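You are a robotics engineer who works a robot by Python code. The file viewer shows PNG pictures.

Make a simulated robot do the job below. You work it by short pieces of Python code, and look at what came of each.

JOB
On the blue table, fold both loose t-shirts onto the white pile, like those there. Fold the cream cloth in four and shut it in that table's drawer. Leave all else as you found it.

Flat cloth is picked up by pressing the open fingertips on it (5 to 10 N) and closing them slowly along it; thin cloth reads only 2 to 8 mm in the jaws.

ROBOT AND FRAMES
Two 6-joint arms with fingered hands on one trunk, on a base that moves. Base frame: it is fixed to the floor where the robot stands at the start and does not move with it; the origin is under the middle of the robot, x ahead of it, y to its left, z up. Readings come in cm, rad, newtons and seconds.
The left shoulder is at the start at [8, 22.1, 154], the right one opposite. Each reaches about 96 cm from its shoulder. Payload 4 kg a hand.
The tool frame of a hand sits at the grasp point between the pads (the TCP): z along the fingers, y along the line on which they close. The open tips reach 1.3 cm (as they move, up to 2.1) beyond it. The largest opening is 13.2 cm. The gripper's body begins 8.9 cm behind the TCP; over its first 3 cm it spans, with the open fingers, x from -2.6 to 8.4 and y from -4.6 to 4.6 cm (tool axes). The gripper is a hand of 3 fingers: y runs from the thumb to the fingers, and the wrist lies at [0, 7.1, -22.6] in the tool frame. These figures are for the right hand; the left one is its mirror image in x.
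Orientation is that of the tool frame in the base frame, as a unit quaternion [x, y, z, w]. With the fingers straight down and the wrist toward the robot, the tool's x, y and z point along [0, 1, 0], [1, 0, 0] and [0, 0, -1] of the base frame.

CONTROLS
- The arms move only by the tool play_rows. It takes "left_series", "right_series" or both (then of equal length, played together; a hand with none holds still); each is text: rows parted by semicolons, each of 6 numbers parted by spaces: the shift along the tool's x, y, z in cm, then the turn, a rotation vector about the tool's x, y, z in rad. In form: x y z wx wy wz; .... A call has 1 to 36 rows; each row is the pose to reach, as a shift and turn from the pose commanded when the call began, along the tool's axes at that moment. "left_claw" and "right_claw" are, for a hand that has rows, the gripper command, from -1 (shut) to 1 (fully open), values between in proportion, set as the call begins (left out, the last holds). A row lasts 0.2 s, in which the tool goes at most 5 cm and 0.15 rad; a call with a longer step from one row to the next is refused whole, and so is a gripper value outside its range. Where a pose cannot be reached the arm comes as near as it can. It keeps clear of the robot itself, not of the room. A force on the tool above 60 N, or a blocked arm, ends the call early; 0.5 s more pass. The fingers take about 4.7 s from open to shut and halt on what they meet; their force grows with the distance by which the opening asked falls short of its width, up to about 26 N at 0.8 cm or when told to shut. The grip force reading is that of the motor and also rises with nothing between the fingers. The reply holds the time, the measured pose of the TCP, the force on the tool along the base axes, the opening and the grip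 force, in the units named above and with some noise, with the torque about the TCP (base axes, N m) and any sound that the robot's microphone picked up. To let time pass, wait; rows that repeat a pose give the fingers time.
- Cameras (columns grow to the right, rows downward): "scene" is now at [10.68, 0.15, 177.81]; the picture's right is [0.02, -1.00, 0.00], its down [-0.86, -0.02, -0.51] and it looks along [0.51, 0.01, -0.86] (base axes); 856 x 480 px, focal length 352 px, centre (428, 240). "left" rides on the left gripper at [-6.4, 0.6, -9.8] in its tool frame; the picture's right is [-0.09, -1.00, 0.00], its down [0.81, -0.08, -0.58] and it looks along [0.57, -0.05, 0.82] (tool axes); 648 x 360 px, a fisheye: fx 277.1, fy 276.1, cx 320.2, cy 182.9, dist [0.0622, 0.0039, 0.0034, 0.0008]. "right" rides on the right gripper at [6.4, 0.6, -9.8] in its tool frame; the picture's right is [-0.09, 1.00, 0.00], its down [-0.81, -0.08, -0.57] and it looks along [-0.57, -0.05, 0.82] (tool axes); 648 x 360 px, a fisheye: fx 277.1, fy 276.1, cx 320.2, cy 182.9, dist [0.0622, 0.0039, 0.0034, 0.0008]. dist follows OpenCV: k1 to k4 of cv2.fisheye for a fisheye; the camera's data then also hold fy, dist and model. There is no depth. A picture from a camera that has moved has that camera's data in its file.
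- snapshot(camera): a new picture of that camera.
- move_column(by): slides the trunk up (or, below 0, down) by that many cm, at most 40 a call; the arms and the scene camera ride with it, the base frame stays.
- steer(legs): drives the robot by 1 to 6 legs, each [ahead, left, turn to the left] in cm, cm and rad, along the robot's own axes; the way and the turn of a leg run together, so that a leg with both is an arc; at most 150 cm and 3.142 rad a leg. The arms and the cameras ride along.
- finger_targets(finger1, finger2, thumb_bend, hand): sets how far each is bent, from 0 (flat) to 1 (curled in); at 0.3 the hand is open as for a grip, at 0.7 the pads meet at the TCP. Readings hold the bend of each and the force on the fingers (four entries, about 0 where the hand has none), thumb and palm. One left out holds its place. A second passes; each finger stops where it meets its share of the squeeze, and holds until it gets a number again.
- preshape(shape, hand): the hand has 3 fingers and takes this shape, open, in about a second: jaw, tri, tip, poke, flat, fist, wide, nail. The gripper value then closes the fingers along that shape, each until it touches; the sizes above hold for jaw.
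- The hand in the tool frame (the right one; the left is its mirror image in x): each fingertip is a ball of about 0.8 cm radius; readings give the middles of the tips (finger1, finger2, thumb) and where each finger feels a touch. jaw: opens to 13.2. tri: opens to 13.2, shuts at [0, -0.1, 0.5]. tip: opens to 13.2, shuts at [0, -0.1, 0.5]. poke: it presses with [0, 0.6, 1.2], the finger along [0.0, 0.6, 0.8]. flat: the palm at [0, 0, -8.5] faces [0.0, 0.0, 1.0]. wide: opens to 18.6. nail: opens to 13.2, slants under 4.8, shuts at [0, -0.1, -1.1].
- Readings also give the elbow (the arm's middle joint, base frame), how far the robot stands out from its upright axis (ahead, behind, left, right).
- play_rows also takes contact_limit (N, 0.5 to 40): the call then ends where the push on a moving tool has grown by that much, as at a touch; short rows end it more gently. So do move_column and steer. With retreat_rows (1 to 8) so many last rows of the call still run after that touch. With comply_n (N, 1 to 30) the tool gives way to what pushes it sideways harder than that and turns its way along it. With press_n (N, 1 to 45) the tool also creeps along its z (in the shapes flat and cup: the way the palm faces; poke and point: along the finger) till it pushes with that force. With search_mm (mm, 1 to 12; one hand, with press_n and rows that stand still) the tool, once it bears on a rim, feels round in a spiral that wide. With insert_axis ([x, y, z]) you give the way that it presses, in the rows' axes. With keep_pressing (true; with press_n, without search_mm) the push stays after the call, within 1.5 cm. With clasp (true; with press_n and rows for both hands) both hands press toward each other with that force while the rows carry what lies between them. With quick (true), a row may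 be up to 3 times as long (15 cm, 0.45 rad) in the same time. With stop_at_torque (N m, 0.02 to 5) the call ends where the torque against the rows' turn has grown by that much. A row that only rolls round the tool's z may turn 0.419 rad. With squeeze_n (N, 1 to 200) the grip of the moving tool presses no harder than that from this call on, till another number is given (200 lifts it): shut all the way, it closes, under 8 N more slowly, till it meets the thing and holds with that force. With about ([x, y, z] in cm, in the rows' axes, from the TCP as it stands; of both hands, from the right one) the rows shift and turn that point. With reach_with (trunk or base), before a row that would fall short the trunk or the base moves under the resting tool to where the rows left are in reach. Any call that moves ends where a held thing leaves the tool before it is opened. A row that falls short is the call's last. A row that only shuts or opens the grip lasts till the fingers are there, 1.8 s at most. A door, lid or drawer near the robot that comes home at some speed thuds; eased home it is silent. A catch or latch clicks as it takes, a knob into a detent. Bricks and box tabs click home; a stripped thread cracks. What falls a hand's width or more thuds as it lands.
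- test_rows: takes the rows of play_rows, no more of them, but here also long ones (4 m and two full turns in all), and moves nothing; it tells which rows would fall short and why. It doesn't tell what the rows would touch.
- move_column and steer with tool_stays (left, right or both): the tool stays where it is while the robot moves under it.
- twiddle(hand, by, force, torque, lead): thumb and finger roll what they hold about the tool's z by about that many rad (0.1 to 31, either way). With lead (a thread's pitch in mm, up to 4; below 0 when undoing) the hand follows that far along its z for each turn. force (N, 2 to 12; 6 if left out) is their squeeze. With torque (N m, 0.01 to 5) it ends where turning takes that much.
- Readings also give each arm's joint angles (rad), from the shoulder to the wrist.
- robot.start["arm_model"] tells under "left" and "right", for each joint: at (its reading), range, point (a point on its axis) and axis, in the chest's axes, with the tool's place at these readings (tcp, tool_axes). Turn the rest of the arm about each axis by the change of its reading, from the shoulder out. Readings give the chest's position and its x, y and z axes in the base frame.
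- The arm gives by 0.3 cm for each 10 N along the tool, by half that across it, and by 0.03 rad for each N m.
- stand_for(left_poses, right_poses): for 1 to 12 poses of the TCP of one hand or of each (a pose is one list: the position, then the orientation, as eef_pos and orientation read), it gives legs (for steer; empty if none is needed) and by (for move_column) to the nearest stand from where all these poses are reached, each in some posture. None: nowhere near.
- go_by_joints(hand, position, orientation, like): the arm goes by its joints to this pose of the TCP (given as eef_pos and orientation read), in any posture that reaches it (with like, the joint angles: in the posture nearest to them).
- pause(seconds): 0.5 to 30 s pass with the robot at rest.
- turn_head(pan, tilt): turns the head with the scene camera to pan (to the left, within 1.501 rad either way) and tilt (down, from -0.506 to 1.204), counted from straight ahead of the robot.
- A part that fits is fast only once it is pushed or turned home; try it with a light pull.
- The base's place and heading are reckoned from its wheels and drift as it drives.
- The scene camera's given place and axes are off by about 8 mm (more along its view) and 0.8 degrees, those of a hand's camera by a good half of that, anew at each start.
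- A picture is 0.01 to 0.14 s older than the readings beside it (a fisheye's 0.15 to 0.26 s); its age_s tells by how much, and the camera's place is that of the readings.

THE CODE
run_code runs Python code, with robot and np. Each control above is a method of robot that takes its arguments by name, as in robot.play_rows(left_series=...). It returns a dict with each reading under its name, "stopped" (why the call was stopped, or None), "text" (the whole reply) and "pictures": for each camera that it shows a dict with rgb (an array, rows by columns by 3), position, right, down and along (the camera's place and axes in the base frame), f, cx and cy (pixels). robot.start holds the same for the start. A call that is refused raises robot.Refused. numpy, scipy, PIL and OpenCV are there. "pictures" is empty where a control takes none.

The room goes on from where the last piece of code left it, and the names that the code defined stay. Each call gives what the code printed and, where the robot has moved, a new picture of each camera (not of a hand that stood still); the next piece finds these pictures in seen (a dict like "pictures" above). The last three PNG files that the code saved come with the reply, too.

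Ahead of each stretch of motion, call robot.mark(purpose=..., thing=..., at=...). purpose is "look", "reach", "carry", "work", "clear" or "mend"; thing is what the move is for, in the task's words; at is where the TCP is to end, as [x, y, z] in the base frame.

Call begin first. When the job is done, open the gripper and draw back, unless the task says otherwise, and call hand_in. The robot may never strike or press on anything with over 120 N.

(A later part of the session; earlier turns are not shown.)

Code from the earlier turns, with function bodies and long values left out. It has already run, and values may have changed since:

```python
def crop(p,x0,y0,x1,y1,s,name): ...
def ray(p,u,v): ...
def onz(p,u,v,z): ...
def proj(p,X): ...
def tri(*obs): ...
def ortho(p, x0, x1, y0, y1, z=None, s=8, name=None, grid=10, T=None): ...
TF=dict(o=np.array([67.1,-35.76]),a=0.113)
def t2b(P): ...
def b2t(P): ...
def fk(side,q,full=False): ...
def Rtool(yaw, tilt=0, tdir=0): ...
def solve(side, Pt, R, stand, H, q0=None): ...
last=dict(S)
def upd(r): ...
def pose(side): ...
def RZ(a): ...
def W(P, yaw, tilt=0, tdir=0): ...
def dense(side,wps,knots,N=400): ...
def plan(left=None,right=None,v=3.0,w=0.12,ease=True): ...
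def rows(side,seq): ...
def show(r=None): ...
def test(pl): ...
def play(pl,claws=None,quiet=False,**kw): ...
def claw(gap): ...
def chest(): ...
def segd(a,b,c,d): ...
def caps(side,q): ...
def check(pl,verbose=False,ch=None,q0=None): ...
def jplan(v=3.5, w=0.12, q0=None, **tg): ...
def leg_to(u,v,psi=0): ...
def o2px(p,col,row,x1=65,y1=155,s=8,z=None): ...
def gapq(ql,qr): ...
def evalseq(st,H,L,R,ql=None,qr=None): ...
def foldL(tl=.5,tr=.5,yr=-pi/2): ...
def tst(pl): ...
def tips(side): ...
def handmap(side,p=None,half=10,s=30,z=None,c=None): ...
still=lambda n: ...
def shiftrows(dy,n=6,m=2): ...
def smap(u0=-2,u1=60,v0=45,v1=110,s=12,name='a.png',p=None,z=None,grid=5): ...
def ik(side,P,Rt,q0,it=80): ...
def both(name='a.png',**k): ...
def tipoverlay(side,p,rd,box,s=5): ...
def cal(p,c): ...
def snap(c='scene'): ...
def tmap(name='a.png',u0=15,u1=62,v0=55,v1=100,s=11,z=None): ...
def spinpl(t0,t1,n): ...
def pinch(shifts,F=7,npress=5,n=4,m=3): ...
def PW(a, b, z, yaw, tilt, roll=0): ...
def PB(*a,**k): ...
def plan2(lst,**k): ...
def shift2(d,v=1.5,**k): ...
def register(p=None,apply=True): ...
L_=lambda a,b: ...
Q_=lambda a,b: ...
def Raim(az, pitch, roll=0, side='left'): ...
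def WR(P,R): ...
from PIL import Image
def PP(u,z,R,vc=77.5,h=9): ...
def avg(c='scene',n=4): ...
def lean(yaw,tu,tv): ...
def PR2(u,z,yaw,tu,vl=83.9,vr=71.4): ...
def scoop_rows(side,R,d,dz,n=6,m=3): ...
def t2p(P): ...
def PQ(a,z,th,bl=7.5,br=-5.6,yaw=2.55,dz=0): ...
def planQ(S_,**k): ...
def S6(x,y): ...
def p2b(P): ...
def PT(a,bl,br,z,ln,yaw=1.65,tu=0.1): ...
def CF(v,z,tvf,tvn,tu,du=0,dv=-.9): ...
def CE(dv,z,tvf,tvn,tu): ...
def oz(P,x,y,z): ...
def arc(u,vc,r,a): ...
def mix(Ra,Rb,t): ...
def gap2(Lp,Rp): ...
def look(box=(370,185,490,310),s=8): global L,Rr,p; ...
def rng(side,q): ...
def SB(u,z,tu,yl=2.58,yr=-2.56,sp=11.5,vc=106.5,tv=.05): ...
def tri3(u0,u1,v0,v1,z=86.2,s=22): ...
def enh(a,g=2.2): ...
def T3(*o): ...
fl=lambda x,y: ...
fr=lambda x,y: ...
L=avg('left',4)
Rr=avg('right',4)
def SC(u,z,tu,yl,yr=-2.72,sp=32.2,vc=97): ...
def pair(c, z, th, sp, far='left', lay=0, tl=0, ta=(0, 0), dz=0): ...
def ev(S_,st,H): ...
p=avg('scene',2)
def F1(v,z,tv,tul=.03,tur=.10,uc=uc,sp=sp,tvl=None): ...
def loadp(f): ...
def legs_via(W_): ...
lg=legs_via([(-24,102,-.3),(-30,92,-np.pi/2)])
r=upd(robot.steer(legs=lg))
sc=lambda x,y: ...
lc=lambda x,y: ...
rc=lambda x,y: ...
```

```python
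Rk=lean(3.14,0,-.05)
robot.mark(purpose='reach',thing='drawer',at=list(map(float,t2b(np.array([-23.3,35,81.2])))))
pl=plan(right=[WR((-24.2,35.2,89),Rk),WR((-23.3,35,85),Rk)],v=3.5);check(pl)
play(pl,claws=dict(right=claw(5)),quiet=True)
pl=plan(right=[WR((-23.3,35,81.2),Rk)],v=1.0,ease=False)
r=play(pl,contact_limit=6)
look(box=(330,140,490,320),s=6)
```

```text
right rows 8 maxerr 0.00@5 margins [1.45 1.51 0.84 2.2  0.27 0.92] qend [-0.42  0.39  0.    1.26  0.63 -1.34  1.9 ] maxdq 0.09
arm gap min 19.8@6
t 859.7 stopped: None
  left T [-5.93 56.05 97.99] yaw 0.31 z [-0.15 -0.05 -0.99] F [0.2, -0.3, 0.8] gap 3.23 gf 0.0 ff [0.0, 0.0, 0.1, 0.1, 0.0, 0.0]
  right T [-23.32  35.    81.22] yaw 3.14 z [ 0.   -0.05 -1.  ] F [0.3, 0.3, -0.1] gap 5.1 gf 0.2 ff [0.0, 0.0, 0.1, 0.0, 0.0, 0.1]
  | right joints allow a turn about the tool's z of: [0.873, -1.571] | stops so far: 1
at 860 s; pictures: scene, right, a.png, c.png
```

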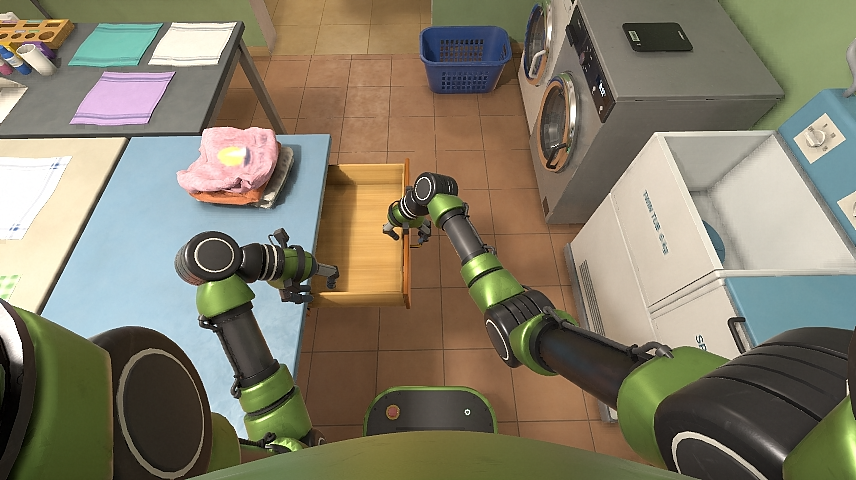

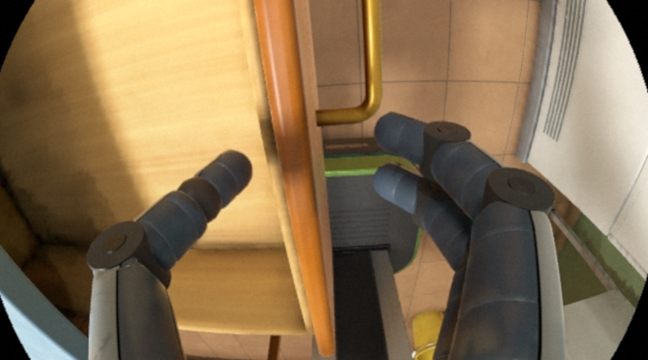

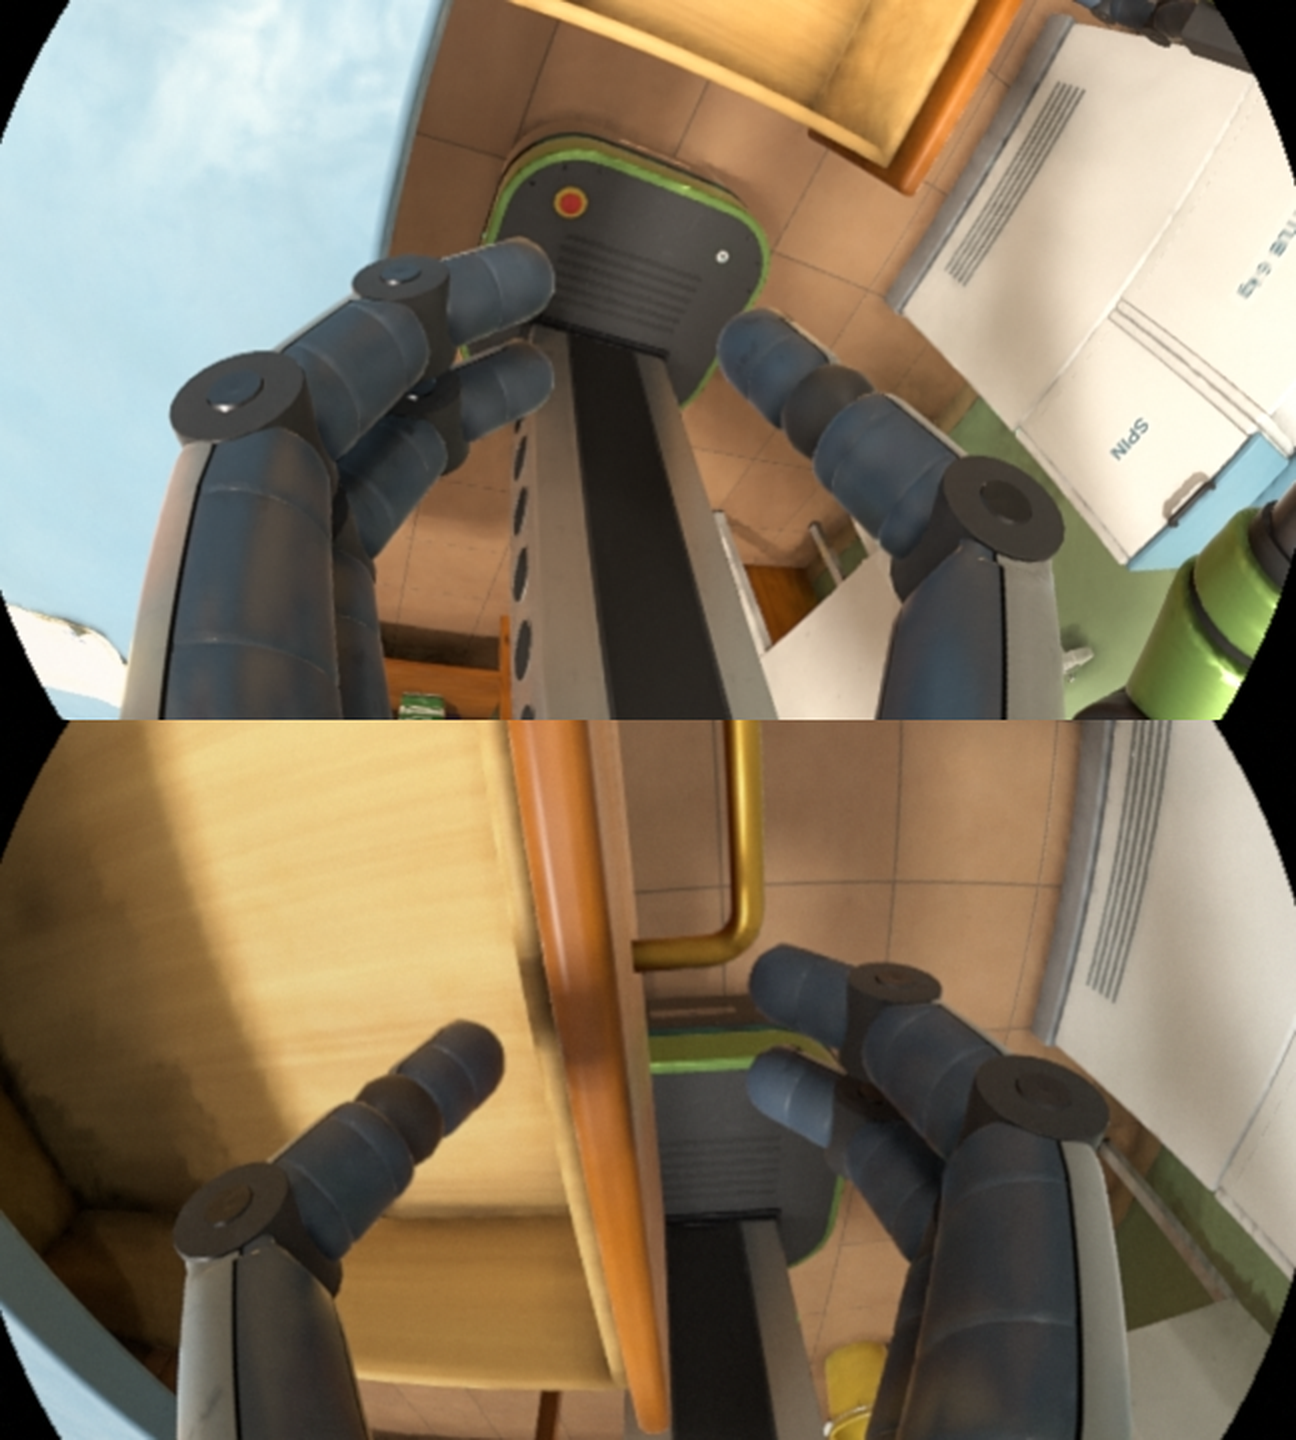

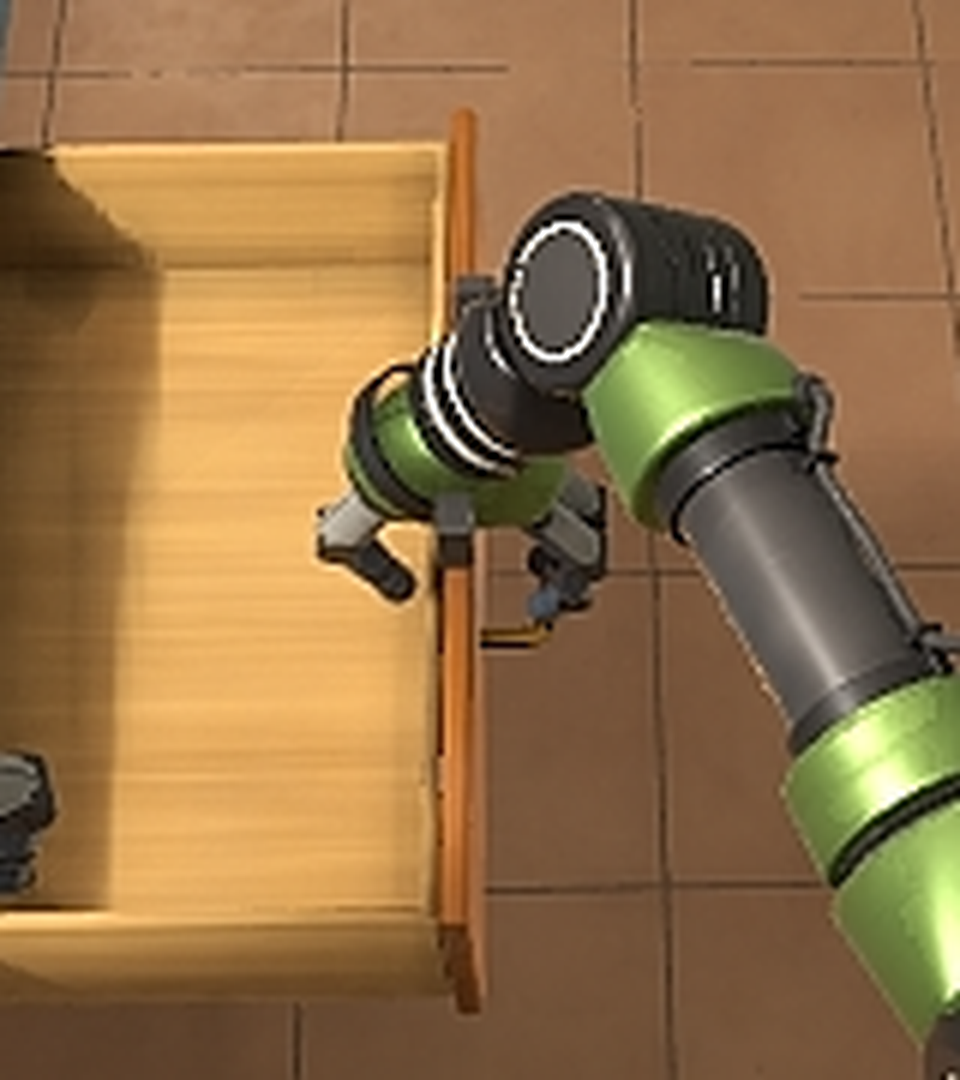

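```python
for z in(70,70.5,71): print(z,'back corner',oz(Rr,75/2,493/2,z),'near seam',oz(Rr,480/2,497/2,z))
for z in(79,79.5,80): print('rim',oz(Rr,480/2,655/2,z),oz(Rr,480/2,668/2,z),oz(Rr,520/2,200/2,z),oz(Rr,505/2,200/2,z))
print(oz(Rr,530/2,150/2,82),oz(Rr,595/2,150/2,82))
```

```text
70 back corner [25. 51. 70.] near seam [-13.   50.7  70. ]
70.5 back corner [23.8 50.5 70.5] near seam [-13.2  50.2  70.5]
71 back corner [22.7 50.  71. ] near seam [-13.5  49.7  71. ]
rim [-14.5  52.2  79. ] [-14.1  53.5  79. ] [-21.   32.5  79. ] [-20.6  32.4  79. ]
rim [-14.9  51.2  79.5] [-14.5  52.5  79.5] [-21.1  32.3  79.5] [-20.8  32.3  79.5]
rim [-15.3  50.3  80. ] [-14.9  51.5  80. ] [-21.2  32.2  80. ] [-20.9  32.2  80. ]
[-22.1  30.9  82. ] [-23.1  31.   82. ]
at 860 s; pictures: none, as the robot has not moved
```

```python
robot.mark(purpose='work',thing='drawer',at=list(map(float,t2b(np.array([-33.3,35,81.2])))))
pl=plan(right=[WR((-33.3,35,81.2),Rk)],v=.8)
r=play(pl,contact_limit=14)
print([l for l in r['text'].split('\n') if 'sound' in l or 'heard' in l])
look(box=(300,140,490,320),s=6)
```

```text
t 864.6 stopped: None
  left T [-5.89 56.08 97.99] yaw 0.31 z [-0.15 -0.05 -0.99] F [0.0, -0.4, 0.8] gap 3.23 gf 0.0 ff [0.0, 0.0, 0.1, 0.0, 0.0, 0.1]
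  right T [-33.05  35.    81.33] yaw 3.14 z [ 0.01 -0.05 -1.  ] F [5.5, 0.0, 3.1] gap 5.28 gf 0.1 ff [0.0, 0.0, 0.0, 0.0, 7.4, 0.0]
  | right_touch: [-, -, [-0.04, -3.17, 0.66]] | right joints allow a turn about the tool's z of: [1.047, -1.396] | stops so far: 1
[]
at 865 s; pictures: scene, right, a.png, c.png
```

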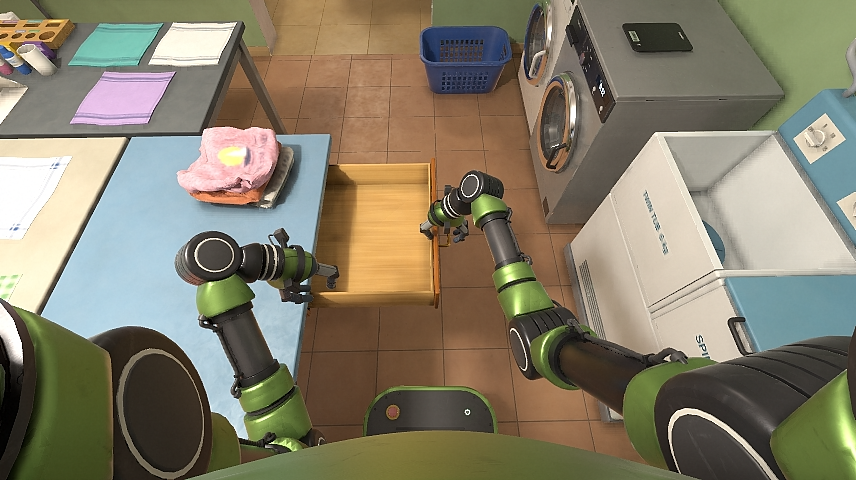

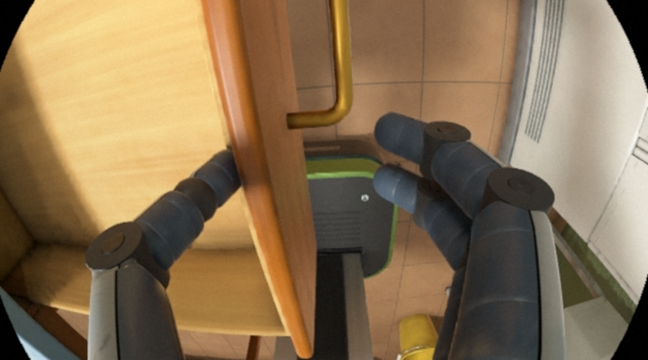

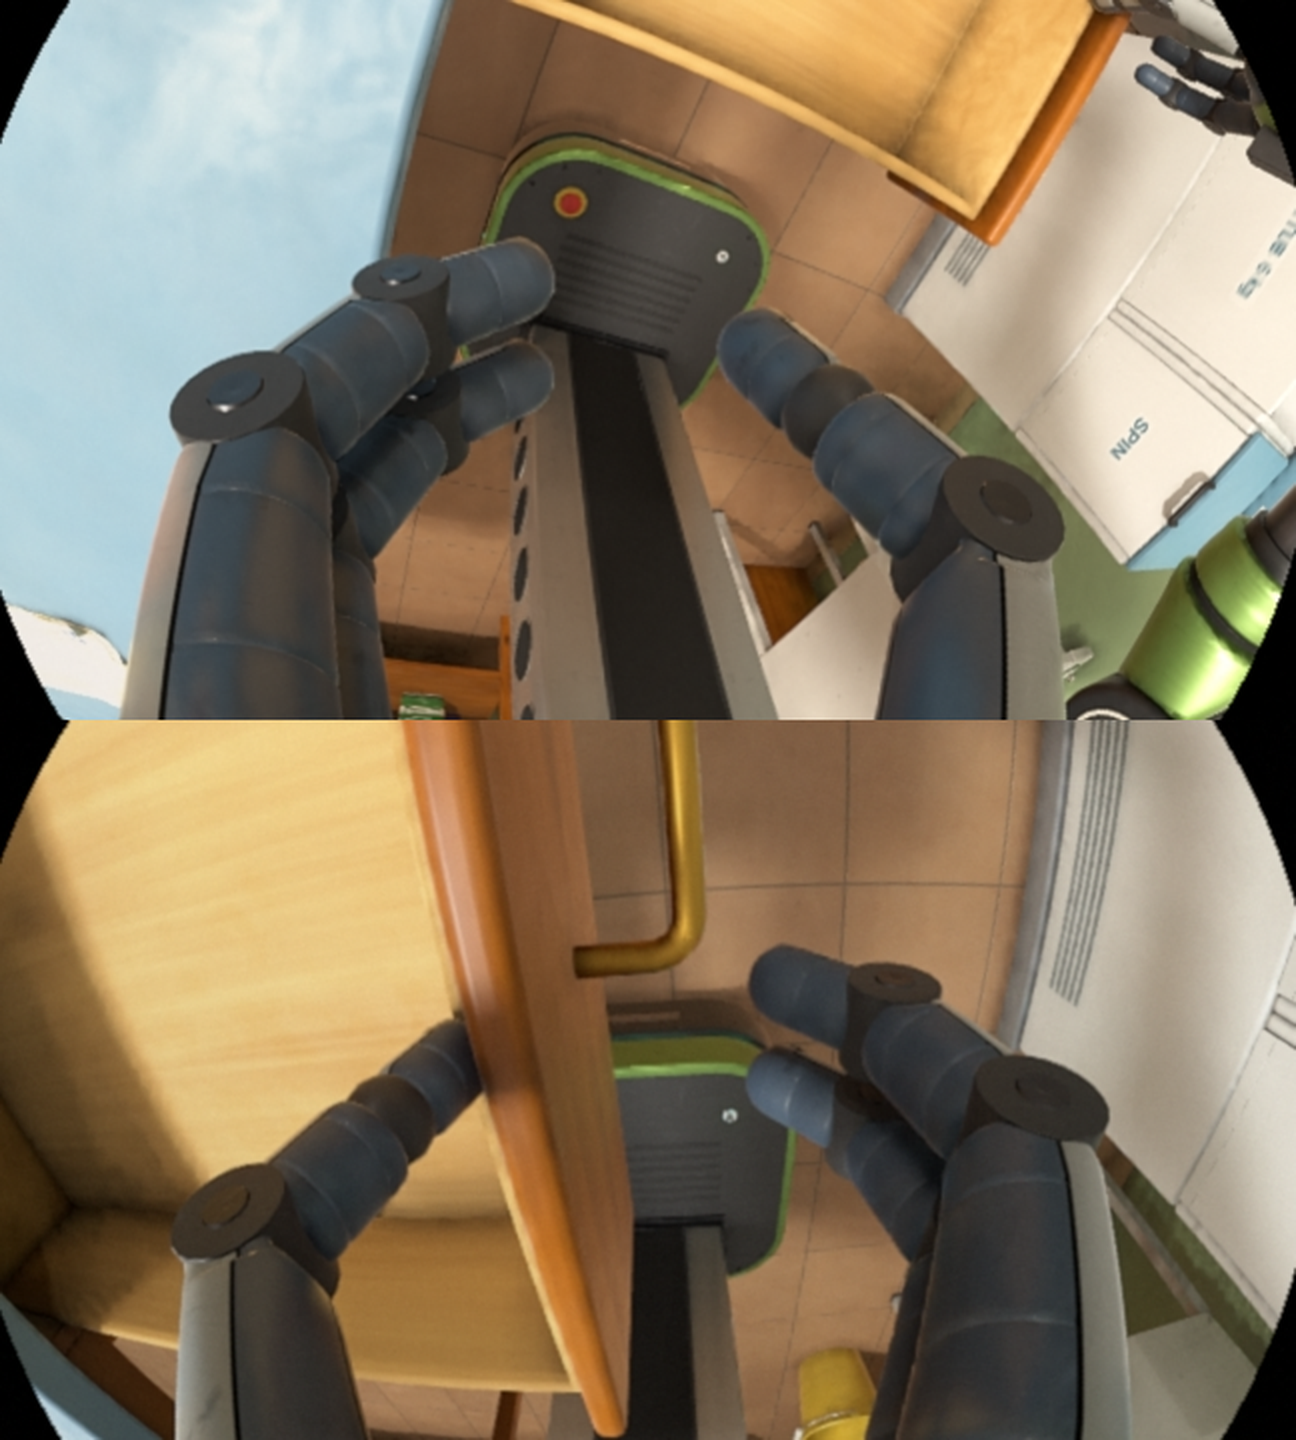

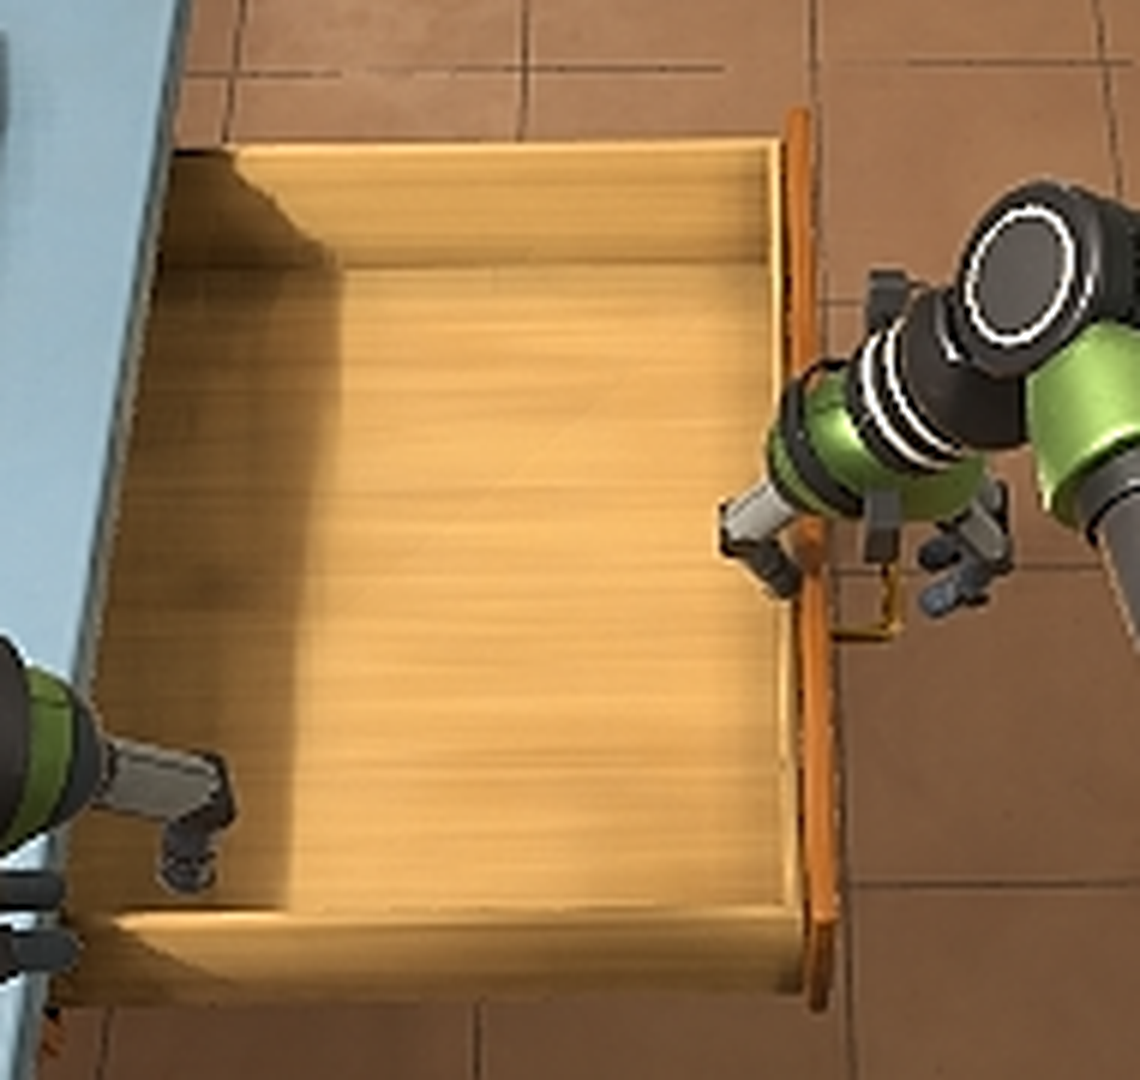

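```python
print(oz(p,300+770/6,140+500/6,79.5),oz(p,300+795/6,140+400/6,82),oz(Rr,440/2,100/2,82))
s2=(37,174,-np.pi/2)
for th in(0,-.15,-.3):
  for sp_,tn,tf in((12.5,0,0),(12.5,.15,0),(12.5,.15,-.1),(12.5,.25,0),(13.2,.15,0),(13.2,.1,-.1)):
    S_=[pair((37,118),z,-np.pi/2+th,sp_,far='right',ta=(tn,tf)) for z in(86.6,101)]
    ql,el=solve('left',*S_[0][0],s2,142);qr,er=solve('right',*S_[0][1],s2,142)
    print(th,sp_,tn,tf,ev(S_,s2,142),gapq(ql,qr)[1])
```

```text
[-29.5  30.2  79.5] [-30.7  26.2  82. ] [-30.4  29.8  82. ]
0 12.5 0 0 [(-0.9, 0.0, 0.0, 0.49), (-1.0, 0.0, 0.0, 0.18)] (5, 3)
0 12.5 0.15 0 [(0.7, 0.0, 0.0, 0.58), (0.7, 0.0, 0.0, 0.26)] (5, 3)
0 12.5 0.15 -0.1 [(1.8, 0.0, 0.0, 0.54), (1.8, 0.0, 0.0, 0.24)] (5, 3)
0 12.5 0.25 0 [(1.9, 0.0, 0.0, 0.58), (1.9, 0.0, 0.0, 0.27)] (5, 3)
0 13.2 0.15 0 [(1.4, 0.0, 0.0, 0.58), (1.4, 0.0, 0.0, 0.26)] (5, 3)
0 13.2 0.1 -0.1 [(1.9, 0.0, 0.0, 0.55), (1.9, 0.0, 0.0, 0.23)] (5, 3)
-0.15 12.5 0 0 [(-0.9, 0.0, 0.0, 0.39), (-1.0, 0.0, 0.0, 0.09)] (5, 3)
-0.15 12.5 0.15 0 [(0.7, 0.0, 0.0, 0.49), (0.7, 0.0, 0.0, 0.18)] (5, 3)
-0.15 12.5 0.15 -0.1 [(1.8, 0.0, 0.0, 0.49), (1.8, 0.0, 0.0, 0.18)] (5, 3)
-0.15 12.5 0.25 0 [(1.9, 0.0, 0.0, 0.58), (1.9, 0.0, 0.0, 0.25)] (5, 3)
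-0.15 13.2 0.15 0 [(1.4, 0.0, 0.0, 0.49), (1.4, 0.0, 0.0, 0.17)] (5, 3)
-0.15 13.2 0.1 -0.1 [(1.9, 0.0, 0.0, 0.46), (1.9, 0.0, 0.0, 0.14)] (5, 3)
-0.3 12.5 0 0 [(-0.9, 0.0, 0.0, 0.29), (-1.0, 0.1, 0.0, 0.0)] (5, 3)
-0.3 12.5 0.15 0 [(0.7, 0.0, 0.0, 0.38), (0.7, 0.0, 0.0, 0.08)] (5, 3)
-0.3 12.5 0.15 -0.1 [(1.8, 0.0, 0.0, 0.38), (1.8, 0.0, 0.0, 0.08)] (5, 3)
-0.3 12.5 0.25 0 [(1.9, 0.0, 0.0, 0.46), (1.9, 0.0, 0.0, 0.15)] (5, 3)
-0.3 13.2 0.15 0 [(1.4, 0.0, 0.0, 0.38), (1.4, 0.0, 0.0, 0.08)] (5, 3)
-0.3 13.2 0.1 -0.1 [(1.9, 0.0, 0.0, 0.35), (1.9, 0.0, 0.0, 0.05)] (5, 3)
at 865 s; pictures: none, as the robot has not moved
```

```python
print(T3((L,570/2,203/2),(p,392,412)),T3((L,722/2,257/2),(p,467.5,412)))
zb=T3((L,570/2,203/2),(p,392,412))[0][2]
x,y,h=last['robot x, y, heading'];print('base',b2t([x,y,0]),h-TF['a'],'front',oz(p,430,386,zb),'sides',oz(p,362,425,zb),oz(p,498,425,zb))
for bu in(27,31,35):
  for psi in(-np.pi/2,-1.48):
    s2=(bu,176,psi)
    print(bu,round(psi,2),ev([pair((37.5,117.8),86.6,-1.414,12.9,far='right',ta=(.18,-.06)),pair((37.5,117.8),95,-1.5,12.7,far='right',ta=(.18,-.06)),pair((36,117.8),102,psi-.05,12.7,far='right',ta=(.18,-.06))],s2,142))
```

```text
([-15.5, 76.1, 23.1], [0.1, 0.1]) ([-43.1, 76.5, 23.5], [0.05, 0.05])
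base [-28.47  91.6    0.  ] -1.5932478887647563 front [-29.6  67.5  23.1] sides [-5.  80.1 23.1] [-53.7  80.9  23.1]
27 -1.57 [(5.4, 0.0, 7.5, 0.33), (1.9, 0.0, 0.0, 0.33), (1.9, 0.0, 0.0, 0.12)]
27 -1.48 [(2.1, 0.0, 0.0, 0.51), (1.9, 0.0, 0.0, 0.35), (1.9, 0.0, 0.0, 0.19)]
31 -1.57 [(2.1, 0.0, 0.0, 0.41), (1.9, 0.0, 0.0, 0.39), (1.9, 0.0, 0.0, 0.17)]
31 -1.48 [(2.1, 0.0, 0.0, 0.61), (1.9, 0.0, 0.0, 0.4), (1.9, 0.0, 0.0, 0.24)]
35 -1.57 [(2.1, 0.0, 0.0, 0.6), (1.9, 0.0, 0.0, 0.41), (1.9, 0.0, 0.0, 0.23)]
35 -1.48 [(2.1, 0.0, 0.0, 0.53), (1.9, 0.0, 0.0, 0.37), (1.9, 0.0, 0.0, 0.23)]
at 865 s; pictures: none, as the robot has not moved
```

```python
def stand_now():
    x,y,h=last['robot x, y, heading'];b=b2t([x,y,0]);return (float(b[0]),float(b[1]),float(h-TF['a']))
def restand(PR,s_from,s_to):
    P,R=PR;Rz=RZ(s_to[2]-s_from[2]);return (Rz@(np.array(P)-[s_from[0],s_from[1],0])+[s_to[0],s_to[1],0],Rz@R)
s2=(33,175.5,-1.52);sn=stand_now()
l_,r_=[restand(x,s2,sn) for x in pair((37.5,117.8),96,-1.45,13.6,far='right',ta=(.18,-.06))]
robot.mark(purpose='reach',thing='cream cloth',at=list(map(float,t2b(np.array([38.6,111.2,96])))))
Pl,Rl=pose('left')
pl=plan(left=[(Pl+[0,0,.01],Rl),WR((-12,50,98),lean(.2,-.08,-.1)),WR(*l_)],right=[WR((-32.2,35,83),Rk),WR((-30,29,92),lean(3.2,0,0)),WR(*r_)],v=3.2)
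check(pl)
if tst(pl):
    play(pl,claws=dict(left=claw(4.2),right=claw(4.2)))
    lg=legs_via([(-30,168,-np.pi/2),(-18,178,-np.pi/2),s2]);print(lg)
    r=upd(robot.steer(legs=lg[:1]));show(r)
```

```text
left rows 13 maxerr 0.02@1 margins [1.44 0.92 0.21 1.9  0.01 0.93] qend [-0.36  0.15  0.    1.91  0.56 -1.58  2.08] maxdq 0.09
right rows 13 maxerr 0.02@7 margins [1.59 1.45 1.06 2.17 0.37 1.1 ] qend [-0.28  0.68  0.    1.09  0.69 -1.64  1.9 ] maxdq 0.07
arm gap min 2.8@12
['every row is in reach']
t 867.8 stopped: None
  left T [-28.6   40.48  95.96] yaw 0.05 z [ 0.01 -0.18 -0.98] F [-0.4, -0.3, 0.6] gap 4.2 gf 0.0 ff [0.0, 0.0, 0.0, 0.1, 0.0, 0.0]
  right T [-28.02  26.92  95.72] yaw -3.09 z [-0.01  0.06 -1.  ] F [0.3, -0.4, -0.6] gap 4.11 gf 0.0 ff [0.1, 0.0, 0.1, 0.1, 0.0, 0.0]
  | left joints allow a turn about the tool's z of: [0.698, -0.873] | right joints allow a turn about the tool's z of: [1.047, -1.047] | stops so far: 1
[[-76.382508567634, -2.390664663838104, 0.022451561969859757], [-10.0, 12.0, 0.0], [3.7947687545645583, 50.925537985917494, 0.05079632679489654]]
t 872.8 stopped: None
  left T [-29.57 116.71  95.96] yaw 0.08 z [ 0.01 -0.18 -0.98] F [-0.4, -0.1, 0.3] gap 4.2 gf 0.1 ff [0.0, 0.0, 0.0, 0.0, 0.1, 0.0]
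  right T [-28.55 103.17  95.71] yaw -3.06 z [-0.01  0.06 -1.  ] F [1.0, -0.2, -0.3] gap 4.11 gf 0.0 ff [0.1, 0.0, 0.0, 0.0, 0.1, 0.0]
  | stops so far: 1
at 873 s; pictures: scene, right, left
```

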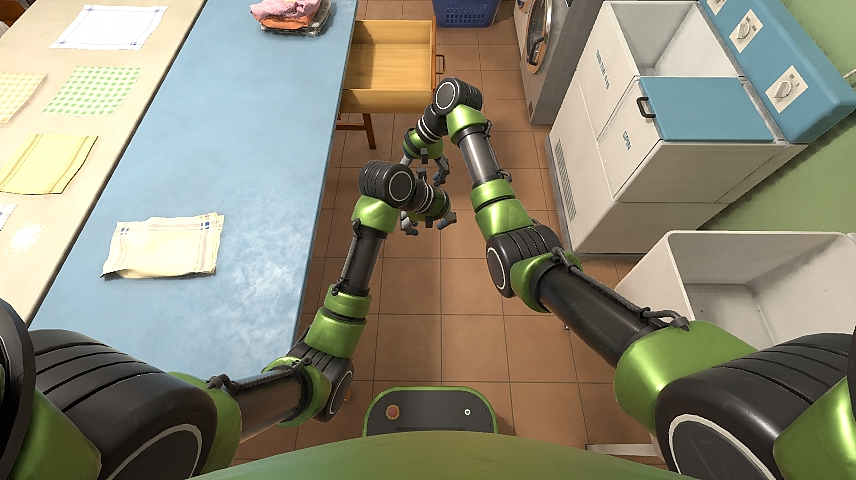

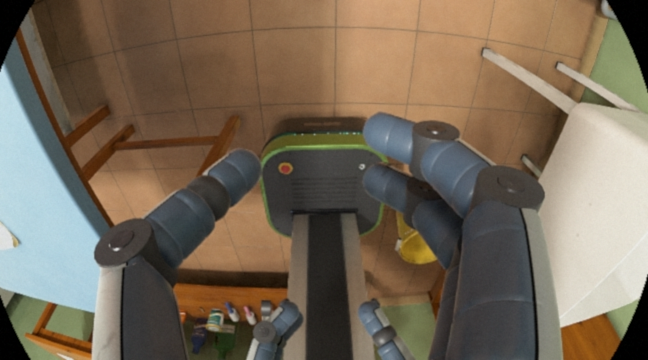

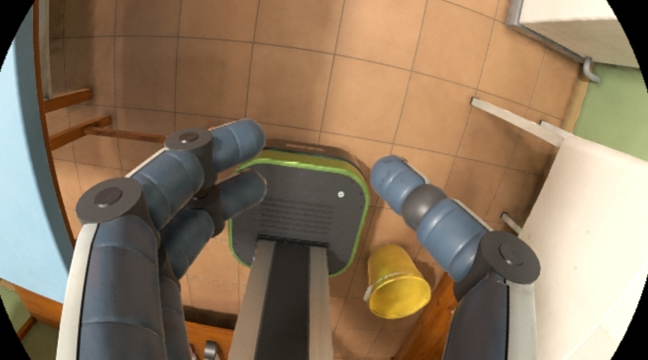

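```python
register();print(stand_now())
look(box=(90,195,240,295),s=8)
print('leg foot',oz(Rr,238,118,0),'base front',oz(Rr,322,147,23),oz(L,300,165,23))
ortho(p,16,58,102,132,z=85.8,s=24,T=t2b,grid=2,name='b.png');
```

```text
reg [-0.053, -0.2391, 0.0031] n 274 39 res 0.07
reg [0.0087, -0.2534, 0.0] n 274 34 res 0.08
(-30.372741893403827, 168.4619658946421, -1.5593757806510997)
leg foot [  5.5 144.7  -0. ] base front [-29.4 146.4  23. ] [-29.2 145.3  23. ]
at 873 s; pictures: a.png, c.png, b.png
```

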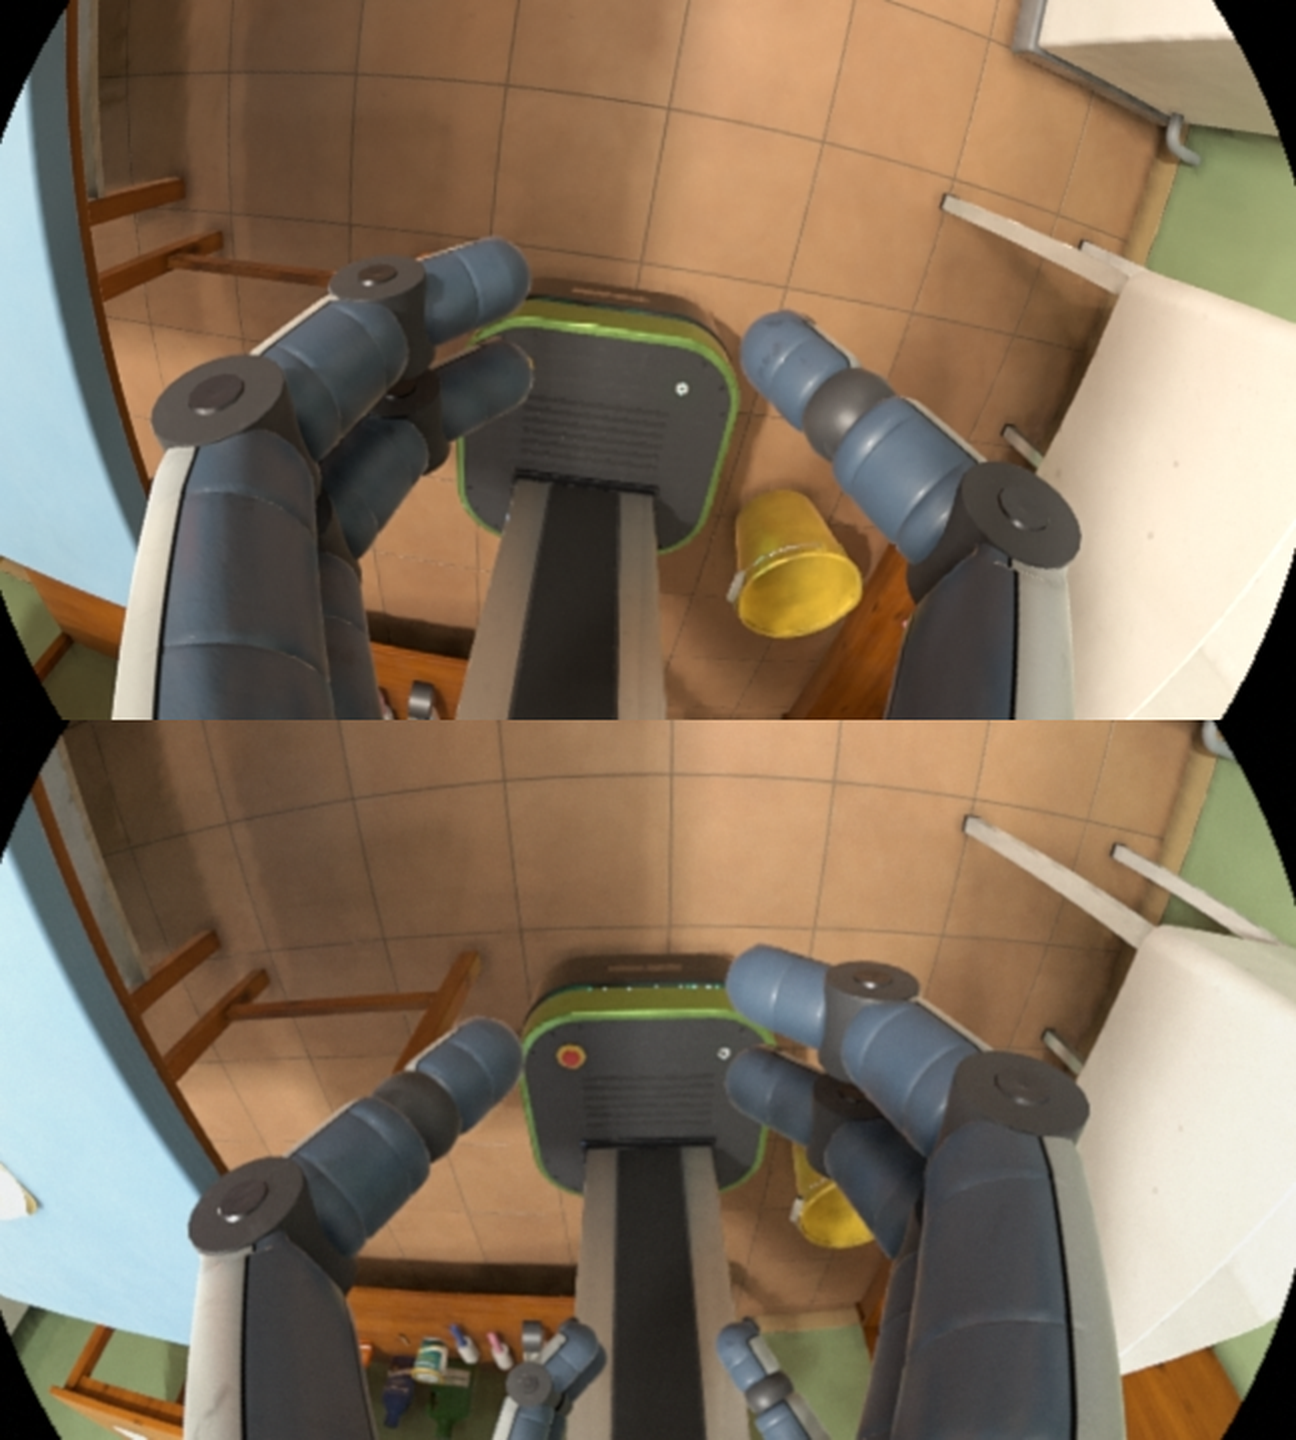

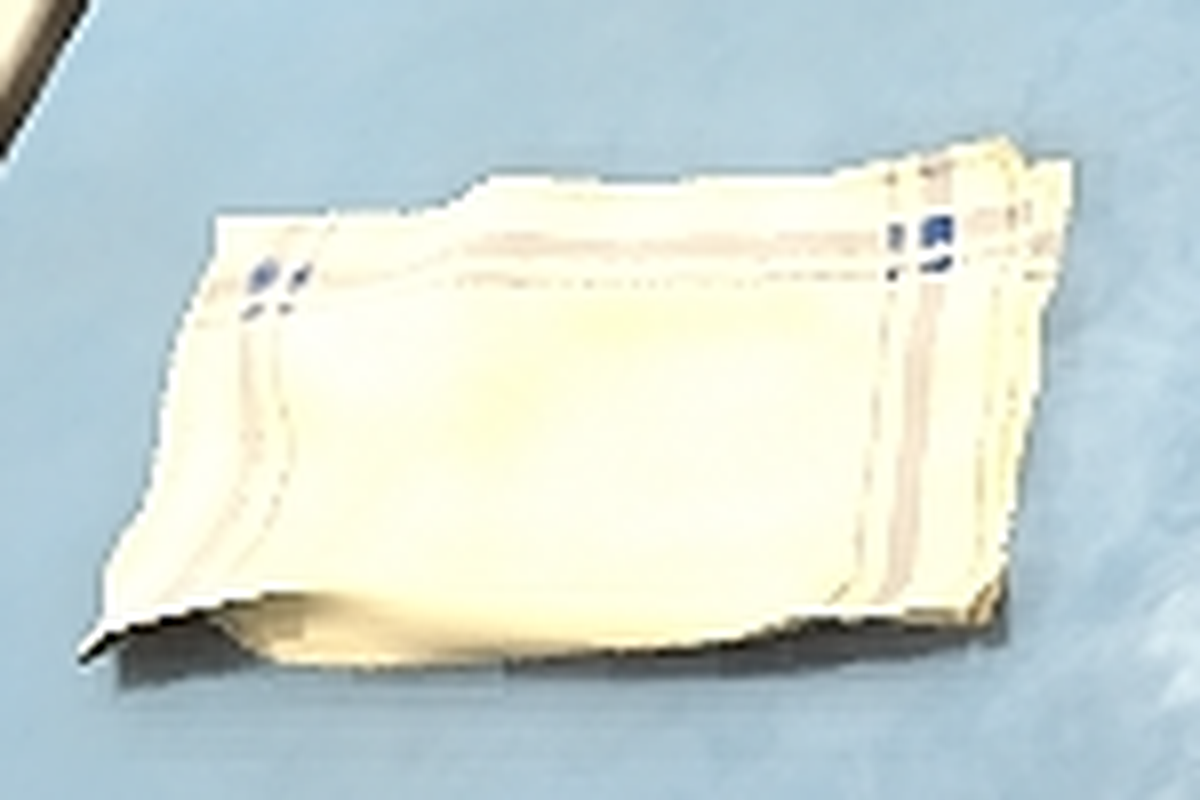

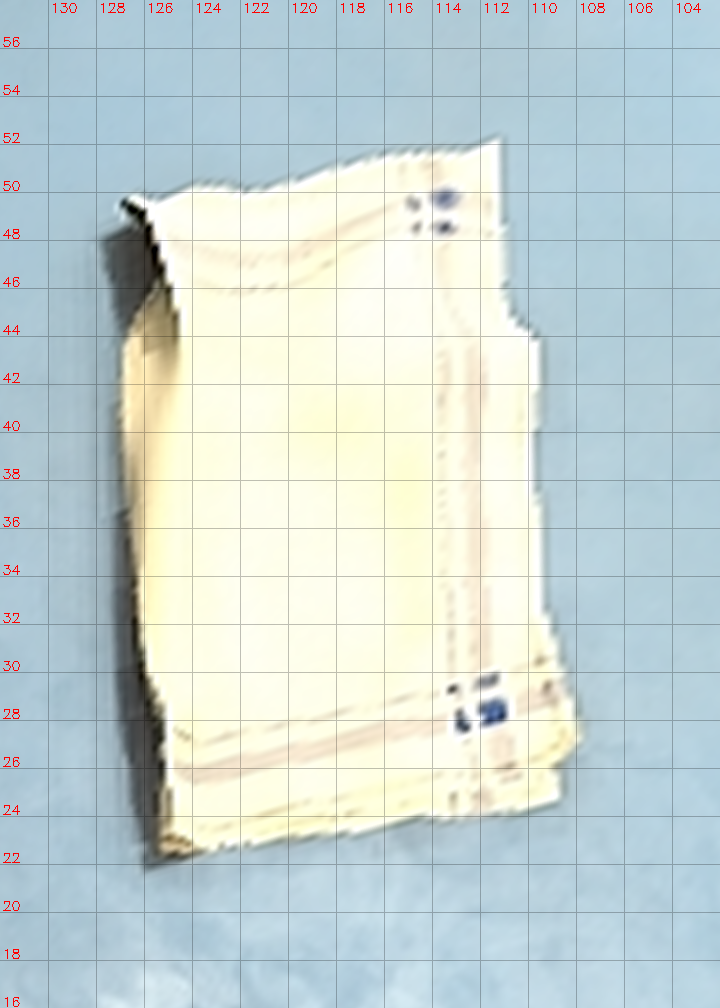

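```python
s2=(33,176.3,-1.52)
lg=legs_via([(-18,179,-np.pi/2),s2]);print(lg)
r=upd(robot.steer(legs=lg));show(r)
register();print(stand_now());show()
look(box=(340,150,500,300),s=7); tri3(16,58,102,132,z=85.8,s=18)
```

```text
[[-10.467267831589105, 12.43278246526102, -0.01142054614379684], [3.9947257482681007, 50.92045835323801, 0.05079632679489654]]
t 880.8 stopped: stopped in leg 2: the robot was blocked (base on something outside, ahead, 0.26 m up); the commanded pose is now the measured one
  left T [  8.09 126.45  95.98] yaw 0.10 z [ 0.01 -0.18 -0.98] F [-0.4, -0.2, 0.6] gap 4.2 gf 0.0 ff [0.1, 0.0, 0.0, 0.0, 0.0, 0.0]
  right T [  9.28 112.94  95.72] yaw -3.05 z [-0.01  0.06 -1.  ] F [1.2, -0.6, -0.8] gap 4.11 gf 0.1 ff [0.0, 0.1, 0.0, 0.1, 0.0, 0.1]
  | stops so far: 2 | stopped in leg 2: the robot was blocked (base on something outside, ahead, 0.26 m up); the commanded pose is now the measured one
reg [1.0021, 1.6304, 0.0029] n 200 43 res 0.08
reg [0.0014, 0.0201, -0.0] n 202 43 res 0.08
(5.556073523210621, 175.90870363836072, -1.5452182130043273)
t 880.8 stopped: stopped in leg 2: the robot was blocked (base on something outside, ahead, 0.26 m up); the commanded pose is now the measured one
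  left T [  7.44 124.78  95.98] yaw 0.09 z [ 0.01 -0.18 -0.98] F [-0.4, -0.2, 0.6] gap 4.2 gf 0.0 ff [0.1, 0.0, 0.0, 0.0, 0.0, 0.0]
  right T [  8.59 111.26  95.72] yaw -3.05 z [-0.01  0.06 -1.  ] F [1.2, -0.6, -0.8] gap 4.11 gf 0.1 ff [0.0, 0.1, 0.0, 0.1, 0.0, 0.1]
  | stops so far: 2 | stopped in leg 2: the robot was blocked (base on something outside, ahead, 0.26 m up); the commanded pose is now the measured one
at 881 s; pictures: scene, right, left, a.png, c.png, b.png
```

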